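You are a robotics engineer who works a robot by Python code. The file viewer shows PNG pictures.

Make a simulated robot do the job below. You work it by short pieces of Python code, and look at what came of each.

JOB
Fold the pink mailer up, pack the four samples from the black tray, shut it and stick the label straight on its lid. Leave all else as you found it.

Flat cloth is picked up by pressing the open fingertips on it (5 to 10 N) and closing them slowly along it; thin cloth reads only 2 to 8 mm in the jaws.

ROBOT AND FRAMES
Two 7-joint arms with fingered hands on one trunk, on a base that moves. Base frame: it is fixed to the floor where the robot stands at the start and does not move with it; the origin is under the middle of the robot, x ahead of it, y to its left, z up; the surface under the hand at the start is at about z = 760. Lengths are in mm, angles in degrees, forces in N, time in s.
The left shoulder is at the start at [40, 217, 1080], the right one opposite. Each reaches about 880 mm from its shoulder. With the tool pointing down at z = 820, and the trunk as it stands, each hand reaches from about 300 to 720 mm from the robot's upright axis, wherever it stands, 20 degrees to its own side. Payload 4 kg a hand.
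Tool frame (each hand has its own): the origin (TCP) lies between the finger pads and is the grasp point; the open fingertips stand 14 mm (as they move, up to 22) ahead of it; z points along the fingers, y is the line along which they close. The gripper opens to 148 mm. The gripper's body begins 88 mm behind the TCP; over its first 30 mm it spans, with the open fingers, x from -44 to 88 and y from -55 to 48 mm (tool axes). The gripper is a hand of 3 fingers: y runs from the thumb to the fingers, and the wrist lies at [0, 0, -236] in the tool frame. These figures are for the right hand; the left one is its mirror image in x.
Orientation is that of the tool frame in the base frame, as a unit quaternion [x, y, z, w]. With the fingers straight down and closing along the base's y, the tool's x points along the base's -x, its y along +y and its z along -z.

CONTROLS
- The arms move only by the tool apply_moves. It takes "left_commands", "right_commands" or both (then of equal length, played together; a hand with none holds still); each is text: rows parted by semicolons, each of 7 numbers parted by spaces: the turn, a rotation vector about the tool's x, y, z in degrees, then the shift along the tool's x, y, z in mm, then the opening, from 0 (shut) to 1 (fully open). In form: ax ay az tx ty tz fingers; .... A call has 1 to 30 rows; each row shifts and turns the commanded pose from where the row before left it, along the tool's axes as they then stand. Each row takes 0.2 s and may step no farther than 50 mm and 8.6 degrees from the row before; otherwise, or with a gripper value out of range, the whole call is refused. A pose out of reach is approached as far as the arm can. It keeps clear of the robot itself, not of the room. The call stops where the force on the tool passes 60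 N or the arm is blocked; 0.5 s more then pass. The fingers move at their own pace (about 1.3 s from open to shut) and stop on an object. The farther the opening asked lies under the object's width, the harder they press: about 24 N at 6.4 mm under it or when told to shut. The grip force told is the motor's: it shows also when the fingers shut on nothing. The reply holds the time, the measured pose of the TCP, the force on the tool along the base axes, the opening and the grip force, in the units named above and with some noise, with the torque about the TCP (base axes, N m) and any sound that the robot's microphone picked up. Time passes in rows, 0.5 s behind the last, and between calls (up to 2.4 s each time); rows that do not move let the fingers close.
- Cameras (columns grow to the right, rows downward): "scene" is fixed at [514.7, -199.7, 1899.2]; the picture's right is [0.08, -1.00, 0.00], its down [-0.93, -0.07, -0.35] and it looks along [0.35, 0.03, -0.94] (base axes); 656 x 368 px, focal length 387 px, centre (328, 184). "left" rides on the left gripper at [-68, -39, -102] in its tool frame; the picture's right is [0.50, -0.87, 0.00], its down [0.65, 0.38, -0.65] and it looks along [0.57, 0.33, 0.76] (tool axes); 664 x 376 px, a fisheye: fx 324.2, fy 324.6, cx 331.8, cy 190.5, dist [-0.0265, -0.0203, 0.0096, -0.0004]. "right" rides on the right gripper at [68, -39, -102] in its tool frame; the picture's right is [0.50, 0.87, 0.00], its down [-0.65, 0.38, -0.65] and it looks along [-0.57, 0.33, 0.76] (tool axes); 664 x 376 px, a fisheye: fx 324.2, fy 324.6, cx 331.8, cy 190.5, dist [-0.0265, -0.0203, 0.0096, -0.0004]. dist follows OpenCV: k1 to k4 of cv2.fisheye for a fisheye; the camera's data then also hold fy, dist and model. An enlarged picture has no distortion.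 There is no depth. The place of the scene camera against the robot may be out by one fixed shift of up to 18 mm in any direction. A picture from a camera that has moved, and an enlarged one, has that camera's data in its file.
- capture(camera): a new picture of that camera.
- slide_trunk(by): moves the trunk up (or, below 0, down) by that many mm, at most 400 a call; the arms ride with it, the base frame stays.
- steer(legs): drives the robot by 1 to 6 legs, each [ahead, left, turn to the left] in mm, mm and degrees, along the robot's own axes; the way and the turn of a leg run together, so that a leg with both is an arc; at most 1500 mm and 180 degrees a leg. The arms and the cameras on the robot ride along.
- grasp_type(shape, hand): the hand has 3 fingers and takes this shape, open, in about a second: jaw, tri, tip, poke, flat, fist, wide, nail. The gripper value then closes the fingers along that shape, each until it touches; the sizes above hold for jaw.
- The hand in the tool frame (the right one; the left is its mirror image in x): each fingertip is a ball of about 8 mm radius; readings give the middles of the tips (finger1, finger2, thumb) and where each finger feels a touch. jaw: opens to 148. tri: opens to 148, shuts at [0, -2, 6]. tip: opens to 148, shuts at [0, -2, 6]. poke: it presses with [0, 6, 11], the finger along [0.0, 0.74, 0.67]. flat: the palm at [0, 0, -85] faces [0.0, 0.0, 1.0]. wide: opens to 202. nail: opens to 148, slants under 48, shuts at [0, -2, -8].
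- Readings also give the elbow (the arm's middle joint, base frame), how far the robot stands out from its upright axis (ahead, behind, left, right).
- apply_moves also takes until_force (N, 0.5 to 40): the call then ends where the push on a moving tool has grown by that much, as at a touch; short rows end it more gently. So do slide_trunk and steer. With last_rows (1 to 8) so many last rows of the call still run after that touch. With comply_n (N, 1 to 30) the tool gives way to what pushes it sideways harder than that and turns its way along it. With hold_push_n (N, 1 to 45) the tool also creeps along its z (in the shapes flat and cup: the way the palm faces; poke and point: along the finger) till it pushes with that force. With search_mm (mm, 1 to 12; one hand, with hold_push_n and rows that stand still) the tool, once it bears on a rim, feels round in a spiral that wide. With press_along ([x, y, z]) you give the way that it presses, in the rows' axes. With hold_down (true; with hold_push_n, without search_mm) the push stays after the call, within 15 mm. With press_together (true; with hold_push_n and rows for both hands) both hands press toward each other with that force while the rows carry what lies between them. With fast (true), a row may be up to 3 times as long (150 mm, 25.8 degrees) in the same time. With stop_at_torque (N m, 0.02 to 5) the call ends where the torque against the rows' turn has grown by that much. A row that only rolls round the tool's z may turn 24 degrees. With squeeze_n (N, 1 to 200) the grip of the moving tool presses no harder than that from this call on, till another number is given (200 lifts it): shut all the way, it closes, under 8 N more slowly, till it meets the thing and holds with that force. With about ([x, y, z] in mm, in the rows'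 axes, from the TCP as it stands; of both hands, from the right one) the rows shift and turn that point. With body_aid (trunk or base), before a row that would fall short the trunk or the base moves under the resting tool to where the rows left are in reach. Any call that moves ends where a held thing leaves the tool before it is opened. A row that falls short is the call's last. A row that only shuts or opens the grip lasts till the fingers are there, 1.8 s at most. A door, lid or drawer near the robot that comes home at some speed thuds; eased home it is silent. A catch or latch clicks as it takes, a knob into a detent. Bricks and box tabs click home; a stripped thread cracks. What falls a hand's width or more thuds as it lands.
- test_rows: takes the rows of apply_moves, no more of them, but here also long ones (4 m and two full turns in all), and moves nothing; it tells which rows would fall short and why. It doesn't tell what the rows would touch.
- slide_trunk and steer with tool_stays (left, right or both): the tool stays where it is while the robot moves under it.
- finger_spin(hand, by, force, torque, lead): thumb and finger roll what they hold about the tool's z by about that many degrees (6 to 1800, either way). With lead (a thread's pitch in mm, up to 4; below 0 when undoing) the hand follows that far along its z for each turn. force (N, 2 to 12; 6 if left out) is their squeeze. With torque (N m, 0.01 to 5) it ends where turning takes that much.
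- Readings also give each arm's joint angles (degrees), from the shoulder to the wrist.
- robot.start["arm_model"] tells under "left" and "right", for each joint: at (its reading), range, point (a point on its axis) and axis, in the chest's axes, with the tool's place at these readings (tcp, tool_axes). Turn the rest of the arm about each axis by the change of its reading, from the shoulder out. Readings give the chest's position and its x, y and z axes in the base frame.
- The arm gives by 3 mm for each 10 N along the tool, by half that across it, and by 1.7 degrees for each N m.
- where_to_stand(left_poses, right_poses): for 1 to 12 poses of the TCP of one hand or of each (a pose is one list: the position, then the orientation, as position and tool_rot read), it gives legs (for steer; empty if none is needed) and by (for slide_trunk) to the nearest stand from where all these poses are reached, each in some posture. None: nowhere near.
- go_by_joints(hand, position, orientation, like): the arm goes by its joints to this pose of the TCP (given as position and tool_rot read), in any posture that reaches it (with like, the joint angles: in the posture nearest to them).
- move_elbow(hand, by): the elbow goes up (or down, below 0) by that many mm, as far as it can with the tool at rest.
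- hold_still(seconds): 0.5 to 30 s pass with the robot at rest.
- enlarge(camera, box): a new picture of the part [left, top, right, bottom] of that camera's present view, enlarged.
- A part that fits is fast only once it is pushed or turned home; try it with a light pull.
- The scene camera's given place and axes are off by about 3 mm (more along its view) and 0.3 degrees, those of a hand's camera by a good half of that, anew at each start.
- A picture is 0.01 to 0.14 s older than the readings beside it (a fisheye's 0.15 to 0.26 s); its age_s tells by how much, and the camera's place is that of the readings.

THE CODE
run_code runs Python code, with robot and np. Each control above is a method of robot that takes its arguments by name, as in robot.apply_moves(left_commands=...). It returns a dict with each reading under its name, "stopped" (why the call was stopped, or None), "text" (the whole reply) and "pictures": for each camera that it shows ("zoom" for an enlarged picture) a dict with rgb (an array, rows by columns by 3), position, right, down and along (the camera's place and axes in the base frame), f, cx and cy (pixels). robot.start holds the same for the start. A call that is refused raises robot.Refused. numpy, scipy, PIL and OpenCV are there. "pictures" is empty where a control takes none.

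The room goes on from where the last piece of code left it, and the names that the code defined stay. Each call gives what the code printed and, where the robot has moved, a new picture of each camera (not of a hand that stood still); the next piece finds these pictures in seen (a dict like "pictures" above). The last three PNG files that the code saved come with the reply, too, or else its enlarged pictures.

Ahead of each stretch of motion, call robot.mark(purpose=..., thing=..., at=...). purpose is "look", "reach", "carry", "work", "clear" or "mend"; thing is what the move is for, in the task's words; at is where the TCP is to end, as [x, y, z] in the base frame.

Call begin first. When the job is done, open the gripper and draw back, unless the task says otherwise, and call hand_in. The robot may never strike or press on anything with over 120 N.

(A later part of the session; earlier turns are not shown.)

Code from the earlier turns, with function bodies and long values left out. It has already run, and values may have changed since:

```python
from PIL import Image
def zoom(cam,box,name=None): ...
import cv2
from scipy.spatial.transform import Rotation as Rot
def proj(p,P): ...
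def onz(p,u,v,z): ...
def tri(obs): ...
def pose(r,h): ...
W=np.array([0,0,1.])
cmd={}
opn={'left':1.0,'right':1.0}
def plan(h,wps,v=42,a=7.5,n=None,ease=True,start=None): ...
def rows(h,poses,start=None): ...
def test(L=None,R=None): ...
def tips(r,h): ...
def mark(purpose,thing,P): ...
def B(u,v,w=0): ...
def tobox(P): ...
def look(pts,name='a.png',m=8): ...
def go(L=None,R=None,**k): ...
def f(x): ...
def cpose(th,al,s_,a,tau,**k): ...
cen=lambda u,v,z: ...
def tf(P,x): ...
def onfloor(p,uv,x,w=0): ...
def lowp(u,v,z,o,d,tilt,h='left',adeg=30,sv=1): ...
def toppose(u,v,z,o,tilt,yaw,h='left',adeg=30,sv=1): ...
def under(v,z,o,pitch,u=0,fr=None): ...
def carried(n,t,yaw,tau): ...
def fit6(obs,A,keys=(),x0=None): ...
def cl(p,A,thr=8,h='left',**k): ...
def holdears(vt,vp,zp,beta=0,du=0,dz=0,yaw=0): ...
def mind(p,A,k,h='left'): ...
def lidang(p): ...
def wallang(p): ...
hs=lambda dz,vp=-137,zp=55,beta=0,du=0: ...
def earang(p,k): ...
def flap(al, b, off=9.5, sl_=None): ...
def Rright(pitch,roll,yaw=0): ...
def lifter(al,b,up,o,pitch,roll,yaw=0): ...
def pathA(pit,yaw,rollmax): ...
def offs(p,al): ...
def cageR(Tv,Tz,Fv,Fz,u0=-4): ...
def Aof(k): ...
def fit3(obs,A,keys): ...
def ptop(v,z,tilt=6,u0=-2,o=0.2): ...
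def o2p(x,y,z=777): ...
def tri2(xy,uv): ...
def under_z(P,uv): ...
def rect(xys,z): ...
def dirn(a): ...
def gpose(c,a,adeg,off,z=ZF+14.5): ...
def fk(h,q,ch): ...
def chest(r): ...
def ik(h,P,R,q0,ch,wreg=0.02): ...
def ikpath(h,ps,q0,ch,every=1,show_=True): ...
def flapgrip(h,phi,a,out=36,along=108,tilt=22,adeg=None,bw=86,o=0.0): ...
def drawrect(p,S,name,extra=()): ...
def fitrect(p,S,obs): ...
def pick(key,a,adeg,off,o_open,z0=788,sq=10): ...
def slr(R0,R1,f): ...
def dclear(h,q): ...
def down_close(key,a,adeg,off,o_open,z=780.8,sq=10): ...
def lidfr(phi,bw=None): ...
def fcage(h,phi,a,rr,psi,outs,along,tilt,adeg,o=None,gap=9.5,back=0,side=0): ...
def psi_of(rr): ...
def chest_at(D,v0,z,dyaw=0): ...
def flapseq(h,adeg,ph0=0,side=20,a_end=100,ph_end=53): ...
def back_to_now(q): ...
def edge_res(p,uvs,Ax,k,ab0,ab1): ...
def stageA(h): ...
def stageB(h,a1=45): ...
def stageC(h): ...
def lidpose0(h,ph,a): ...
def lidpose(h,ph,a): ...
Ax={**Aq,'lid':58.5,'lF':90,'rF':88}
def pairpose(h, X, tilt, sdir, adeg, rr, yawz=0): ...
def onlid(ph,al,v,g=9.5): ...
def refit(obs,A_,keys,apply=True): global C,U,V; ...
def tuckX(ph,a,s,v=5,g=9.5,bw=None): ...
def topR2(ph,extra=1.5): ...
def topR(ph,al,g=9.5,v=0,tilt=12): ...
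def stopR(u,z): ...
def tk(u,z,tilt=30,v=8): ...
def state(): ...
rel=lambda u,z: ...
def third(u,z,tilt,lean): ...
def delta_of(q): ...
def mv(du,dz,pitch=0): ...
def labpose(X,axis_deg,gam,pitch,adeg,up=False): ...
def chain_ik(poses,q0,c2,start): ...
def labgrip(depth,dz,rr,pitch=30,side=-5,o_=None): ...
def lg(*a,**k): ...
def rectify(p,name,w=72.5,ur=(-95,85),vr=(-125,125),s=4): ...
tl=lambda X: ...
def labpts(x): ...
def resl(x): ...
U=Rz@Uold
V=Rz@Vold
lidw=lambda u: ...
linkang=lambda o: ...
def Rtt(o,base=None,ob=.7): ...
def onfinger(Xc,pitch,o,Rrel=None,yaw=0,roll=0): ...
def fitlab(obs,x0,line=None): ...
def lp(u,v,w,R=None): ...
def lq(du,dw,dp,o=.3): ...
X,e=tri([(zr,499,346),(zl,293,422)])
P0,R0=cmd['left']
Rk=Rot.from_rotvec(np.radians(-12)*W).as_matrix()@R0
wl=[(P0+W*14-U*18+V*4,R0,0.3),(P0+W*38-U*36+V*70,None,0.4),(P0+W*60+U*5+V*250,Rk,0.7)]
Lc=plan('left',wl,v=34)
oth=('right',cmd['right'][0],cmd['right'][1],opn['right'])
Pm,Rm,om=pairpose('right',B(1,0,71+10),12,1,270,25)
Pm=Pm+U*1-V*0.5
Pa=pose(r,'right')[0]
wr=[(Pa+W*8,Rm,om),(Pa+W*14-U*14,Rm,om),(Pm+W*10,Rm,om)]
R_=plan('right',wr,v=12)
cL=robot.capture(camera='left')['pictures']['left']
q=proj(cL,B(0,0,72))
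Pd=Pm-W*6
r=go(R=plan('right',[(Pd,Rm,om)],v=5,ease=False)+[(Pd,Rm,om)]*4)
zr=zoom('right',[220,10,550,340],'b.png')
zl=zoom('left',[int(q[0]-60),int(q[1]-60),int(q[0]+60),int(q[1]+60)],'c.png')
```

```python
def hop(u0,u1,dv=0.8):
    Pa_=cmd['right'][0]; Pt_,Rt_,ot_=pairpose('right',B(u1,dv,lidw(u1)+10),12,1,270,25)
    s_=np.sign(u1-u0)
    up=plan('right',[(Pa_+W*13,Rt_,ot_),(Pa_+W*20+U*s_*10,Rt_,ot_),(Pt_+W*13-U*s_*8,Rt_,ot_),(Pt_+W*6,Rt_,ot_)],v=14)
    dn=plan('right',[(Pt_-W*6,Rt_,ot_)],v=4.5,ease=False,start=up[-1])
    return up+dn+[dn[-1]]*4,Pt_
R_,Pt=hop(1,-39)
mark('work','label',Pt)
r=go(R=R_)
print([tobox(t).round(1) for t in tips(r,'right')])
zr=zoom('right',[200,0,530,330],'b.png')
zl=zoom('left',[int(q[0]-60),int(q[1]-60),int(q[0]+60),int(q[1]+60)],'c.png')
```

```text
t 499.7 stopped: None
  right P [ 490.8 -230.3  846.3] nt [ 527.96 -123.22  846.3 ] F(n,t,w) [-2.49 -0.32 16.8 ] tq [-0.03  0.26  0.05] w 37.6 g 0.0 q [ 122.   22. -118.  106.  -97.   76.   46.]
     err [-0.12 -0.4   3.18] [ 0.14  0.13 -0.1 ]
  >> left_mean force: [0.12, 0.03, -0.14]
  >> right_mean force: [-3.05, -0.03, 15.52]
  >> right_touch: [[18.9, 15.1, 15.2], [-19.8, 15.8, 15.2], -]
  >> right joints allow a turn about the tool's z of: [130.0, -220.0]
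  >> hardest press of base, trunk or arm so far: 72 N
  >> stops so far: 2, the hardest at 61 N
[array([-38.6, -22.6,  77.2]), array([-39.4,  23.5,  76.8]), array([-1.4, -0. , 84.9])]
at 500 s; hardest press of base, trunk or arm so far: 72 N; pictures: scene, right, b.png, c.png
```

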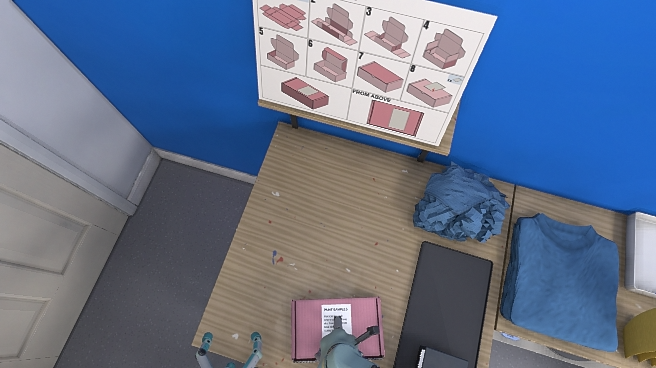

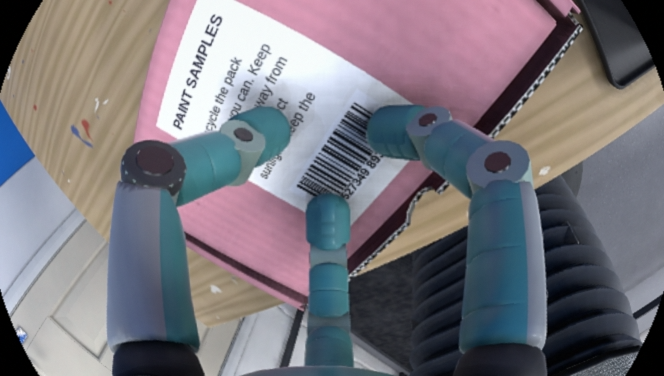

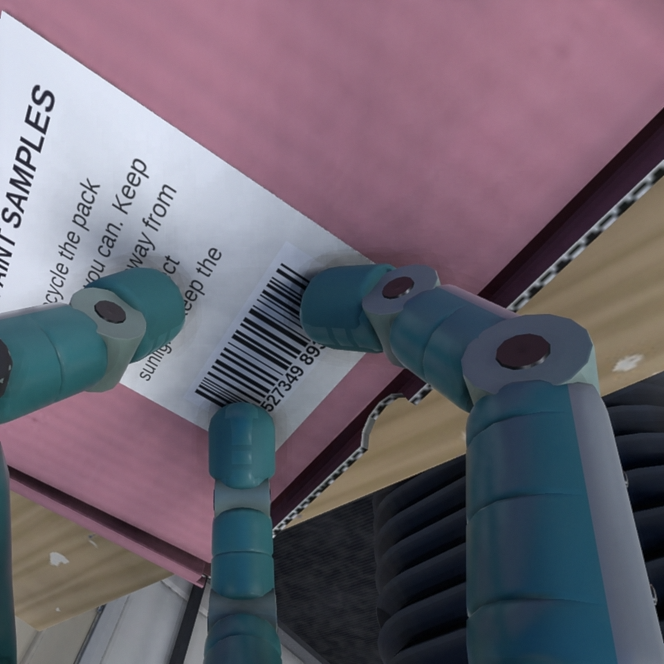

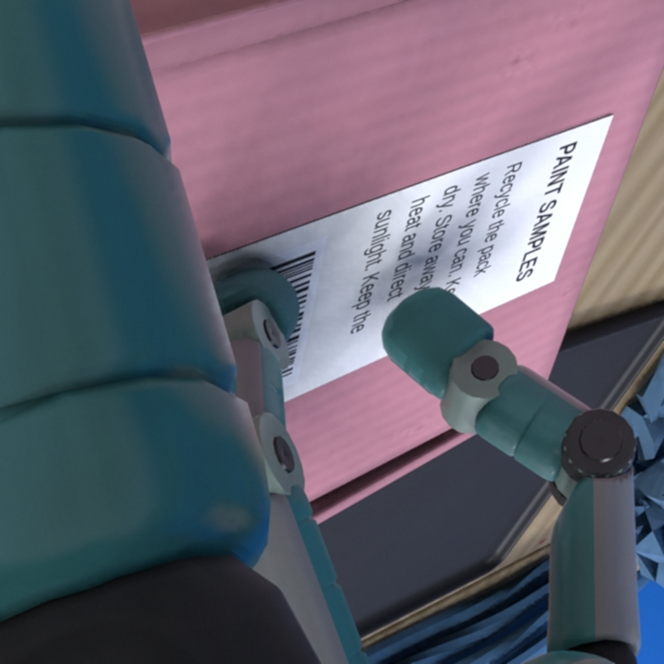

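```python
R_,Pt=hop(-39,41)
mark('work','label',Pt)
r=go(R=R_)
print([tobox(t).round(1) for t in tips(r,'right')])
Pa,Ra=cmd['right']
wr=[(Pa+W*25,Ra,opn['right']),(Pa+W*75-V*70,Ra,0.45),(Pa+W*115-V*215-U*10,Ra,0.9)]
R_=plan('right',wr,v=34)
tx=robot.test_rows(right_commands=rows('right',R_))['text']; print(tx)
if 'every row is in reach' in tx:
    mark('clear','label',wr[-1][0])
    r=go(R=R_)
pS=look([B(-90,-110,70),B(-90,110,70),B(90,110,70),B(90,-110,70)],'a.png')
im,us,vs=rectify(pS,'b.png',lidw)
zl=zoom('left',[120,140,320,340],'c.png')
```

```text
t 502.9 stopped: None
  right P [ 569.4 -221.6  848.9] nt [603.03 -98.37 848.9 ] F(n,t,w) [-3.29 -2.33 17.6 ] tq [-0.22  0.24  0.07] w 38.1 g 0.0 q [ 117.   15. -118.   84.  -94.   80.   31.]
     err [-1.01 -0.72  3.32] [-0.1   0.04 -0.12]
  >> left_mean force: [-0.08, 0.27, 0.1]
  >> right_mean force: [-3.37, -1.55, 15.8]
  >> right_touch: [[20.1, 15.9, 15.2], [-18.7, 16.1, 15.7], -]
  >> right joints allow a turn about the tool's z of: [140.0, -200.0]
  >> hardest press of base, trunk or arm so far: 72 N
  >> stops so far: 2, the hardest at 61 N
[array([ 39.7, -23.7,  79.6]), array([39.1, 22.3, 79.7]), array([77.6, -0.3, 87.5])]
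every row is in reach
right fingertips at the last pose, as now bent (base frame): [[576.0, -462.0, 948.0], [571.0, -416.0, 948.0], [611.0, -434.0, 956.0]]
t 506.0 stopped: None
  right P [ 586.4 -435.2  955.4] nt [ 664.07 -303.77  955.4 ] F(n,t,w) [ 0.5  -0.41 -0.7 ] tq [-0.03 -0.01  0.  ] w 132.7 g 0.1 q [ 129.   34. -125.   74.  -89.   94.   -6.]
     err [ 1.69  0.44 -5.18] [-0.01 -0.04 -0.11]
  >> right joints allow a turn about the tool's z of: [180.0, -160.0]
  >> hardest press of base, trunk or arm so far: 72 N
  >> stops so far: 2, the hardest at 61 N
at 506 s; hardest press of base, trunk or arm so far: 72 N; pictures: scene, right, a.png, b.png, c.png
```

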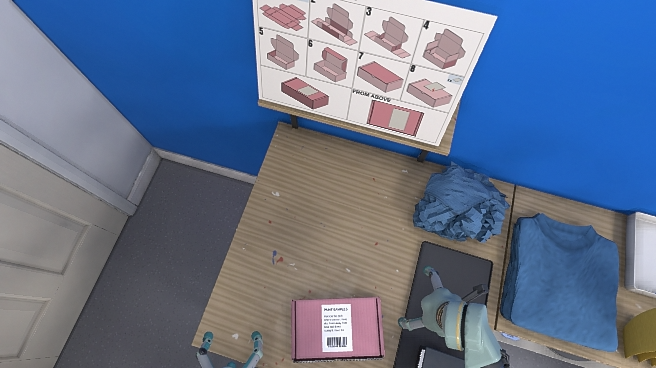

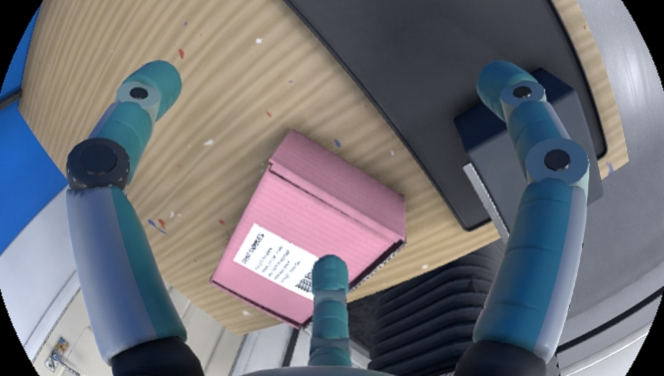

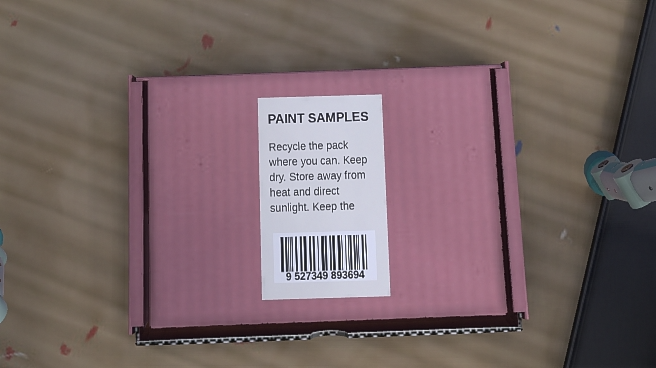

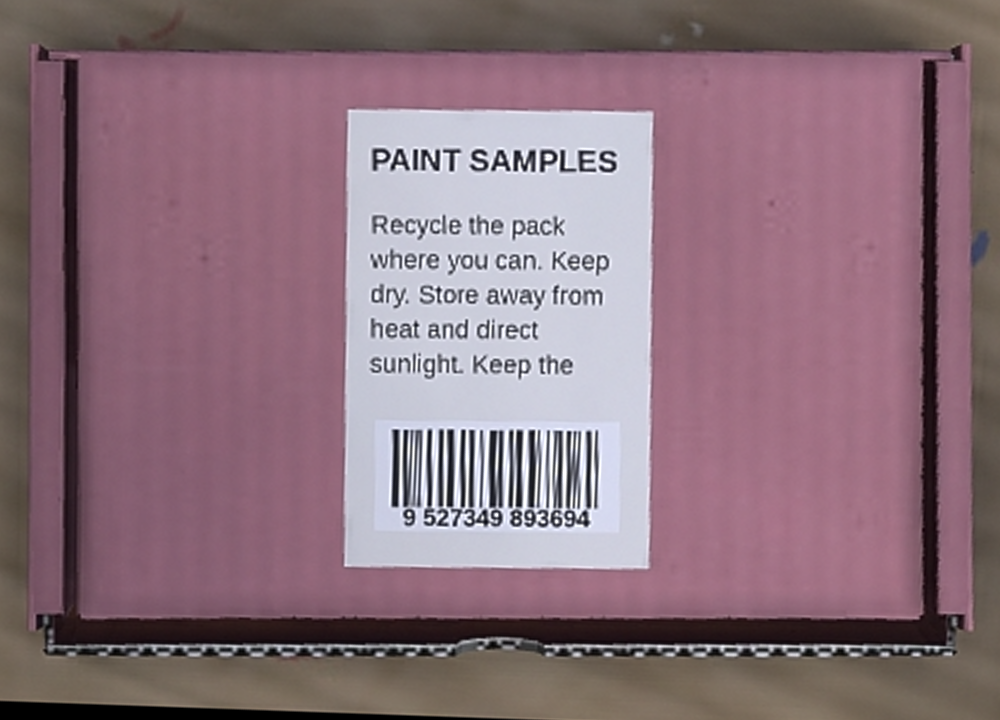

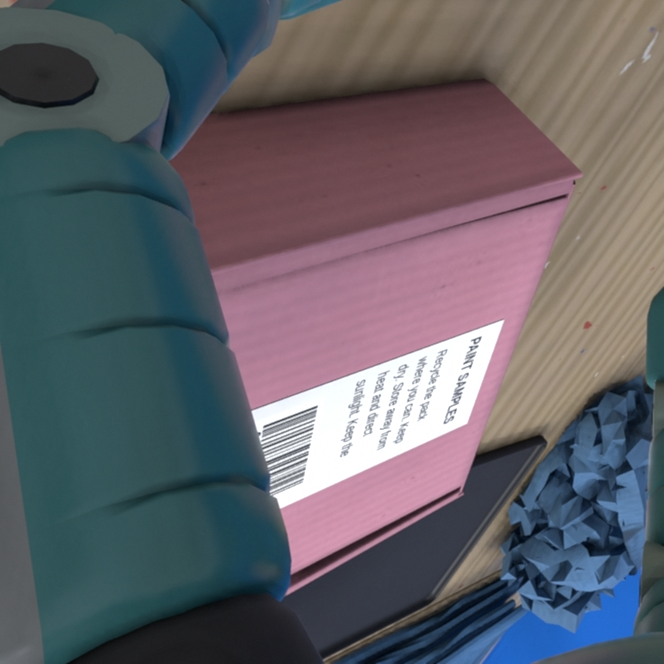

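```python
g=im.astype(float); m=g[...,1]/np.maximum(g[...,0],1)>0.85
uu=np.arange(52,-53,-8.); Le=[];Re=[]
for u in uu:
    row=m[int((85-u)*4)]; js=np.where(row[300:700])[0]+300; Le.append(vs[js.min()]); Re.append(vs[js.max()])
print('label side edges, deg',np.degrees(np.polyfit(uu,Le,1)[0]).round(2),np.degrees(np.polyfit(uu,Re,1)[0]).round(2),'mid v',((np.mean(Le)+np.mean(Re))/2).round(1))
lum=g.mean(2); vv=np.arange(-95,96,10.); fe=[us[590+np.argmin(np.diff(lum[590:635,int((125-v)*4)]))] for v in vv]
print('lid front edge, deg',(-np.degrees(np.polyfit(vv,fe,1)[0])).round(2),np.mean(fe).round(1))
s0=np.asarray(robot.start['pictures']['scene']['rgb']).astype('uint8'); s1=np.asarray(robot.capture(camera='scene')['pictures']['scene']['rgb']).astype('uint8')
Image.fromarray(np.vstack([s0,s1])).resize((984,1104)).save('a.png')
zr=zoom('right',[230,110,430,310],'b.png')
zd=zoom('right',[430,30,650,250],'c.png')
```

```text
label side edges, deg -0.42 -0.45 mid v 0.5
lid front edge, deg -0.03 -69.4
at 506 s; hardest press of base, trunk or arm so far: 72 N; pictures: a.png, b.png, c.png
```

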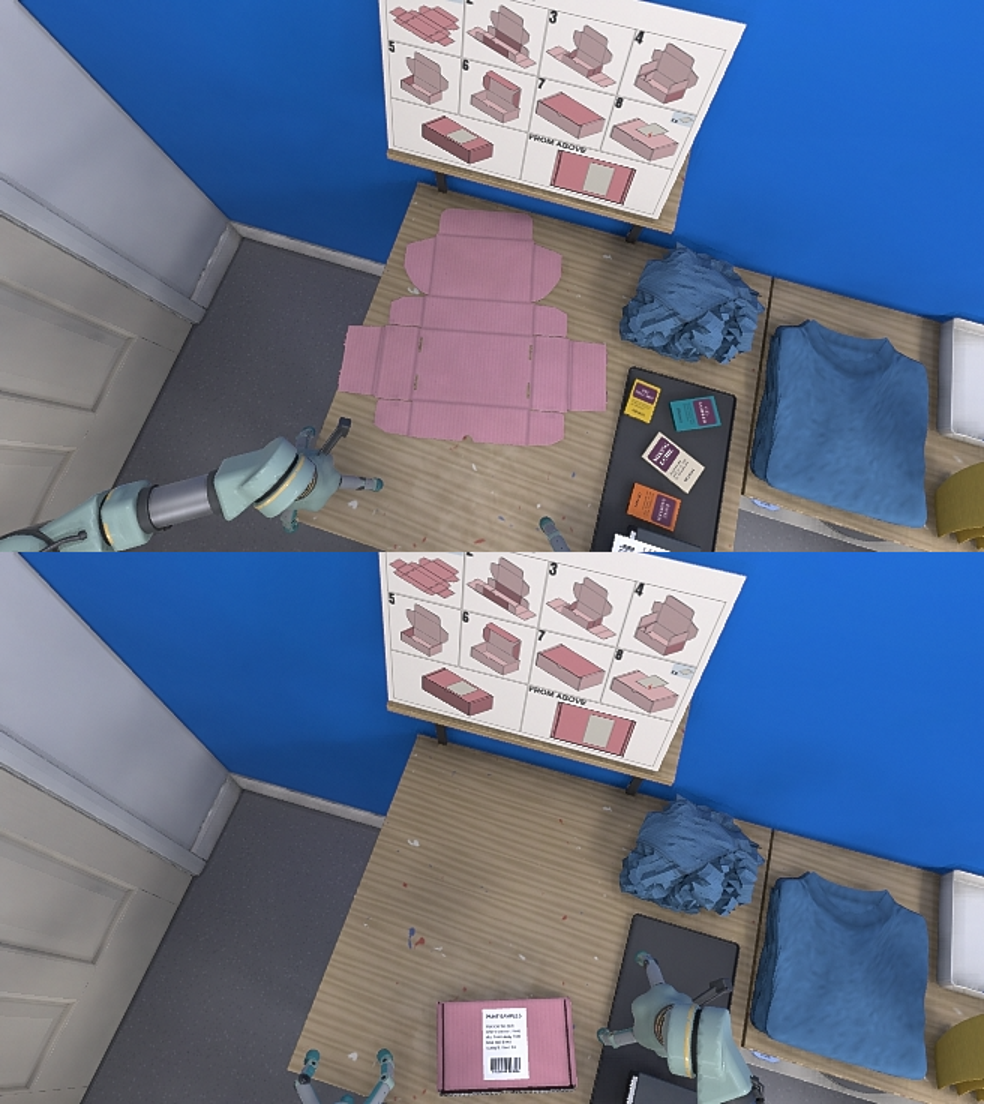

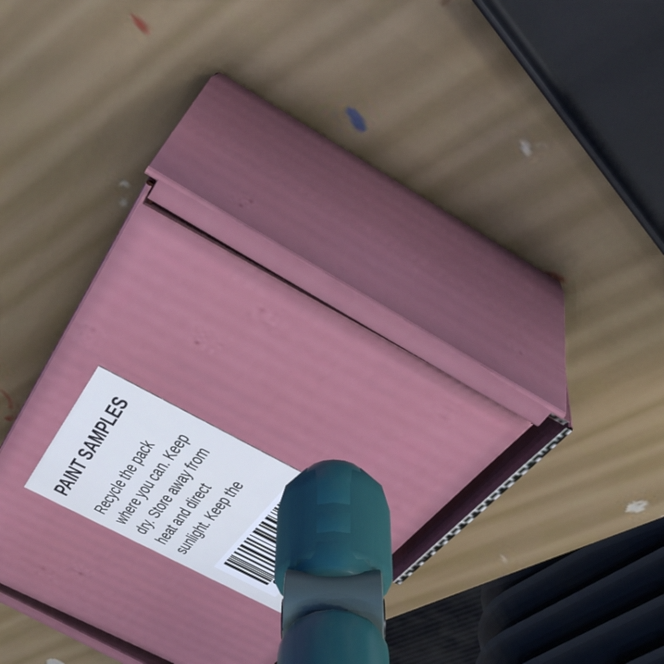

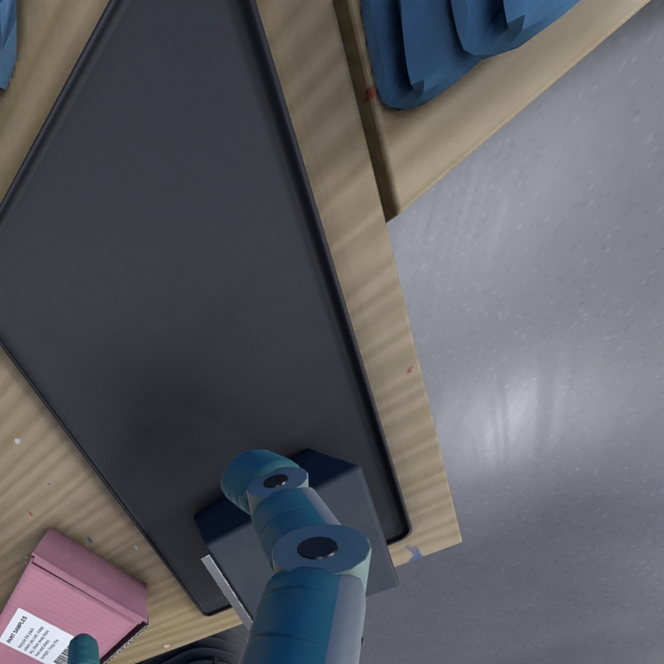

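```python
pa=zoom('scene',[345,85,445,141],'a.png')
pb=zoom('scene',[255,66,355,122],'b.png')
pc=zoom('scene',[390,66,470,111],'c.png')
```

```text
at 506 s; hardest press of base, trunk or arm so far: 72 N; pictures: a.png, b.png, c.png
```

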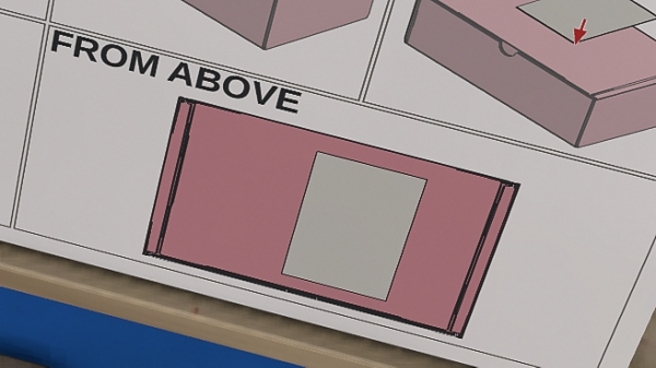

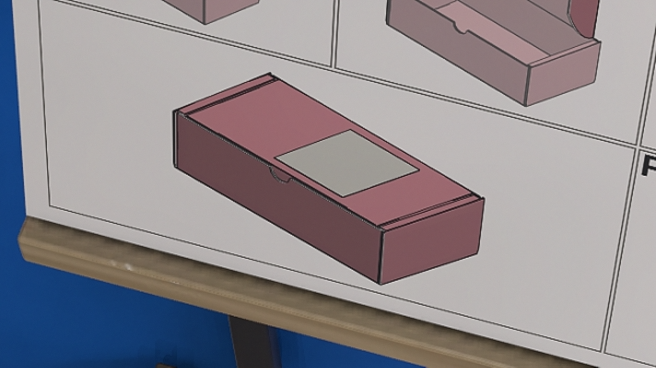

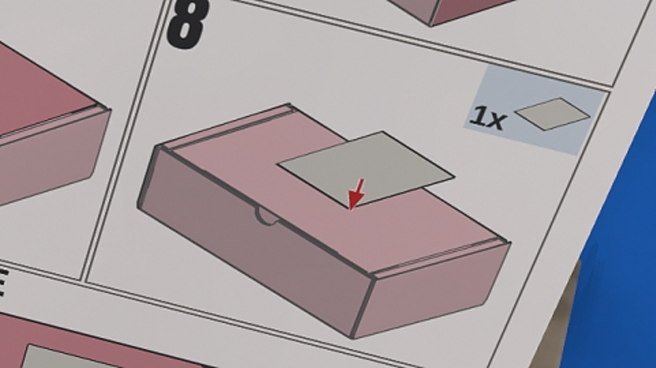

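```python
Hh=cv2.getPerspectiveTransform(np.float32([(179,97),(520,184),(461,337),(143,255)]),np.float32([(73,117.5),(73,-117.5),(-73,-117.5),(-73,117.5)]))
Lq=cv2.perspectiveTransform(np.float32([[(317,151),(427,180),(386,300),(282,274)]]),Hh)[0]; print(Lq.round(1),Lq.mean(0).round(1))
```

```text
[[ 57.6  18.6]
 [ 56.9 -58. ]
 [-56.7 -58.2]
 [-57.4  17.9]] [  0.1 -19.9]
at 506 s; hardest press of base, trunk or arm so far: 72 N; pictures: none, as the robot has not moved
```

Request:
hand_in()

```text
Handed in.
```

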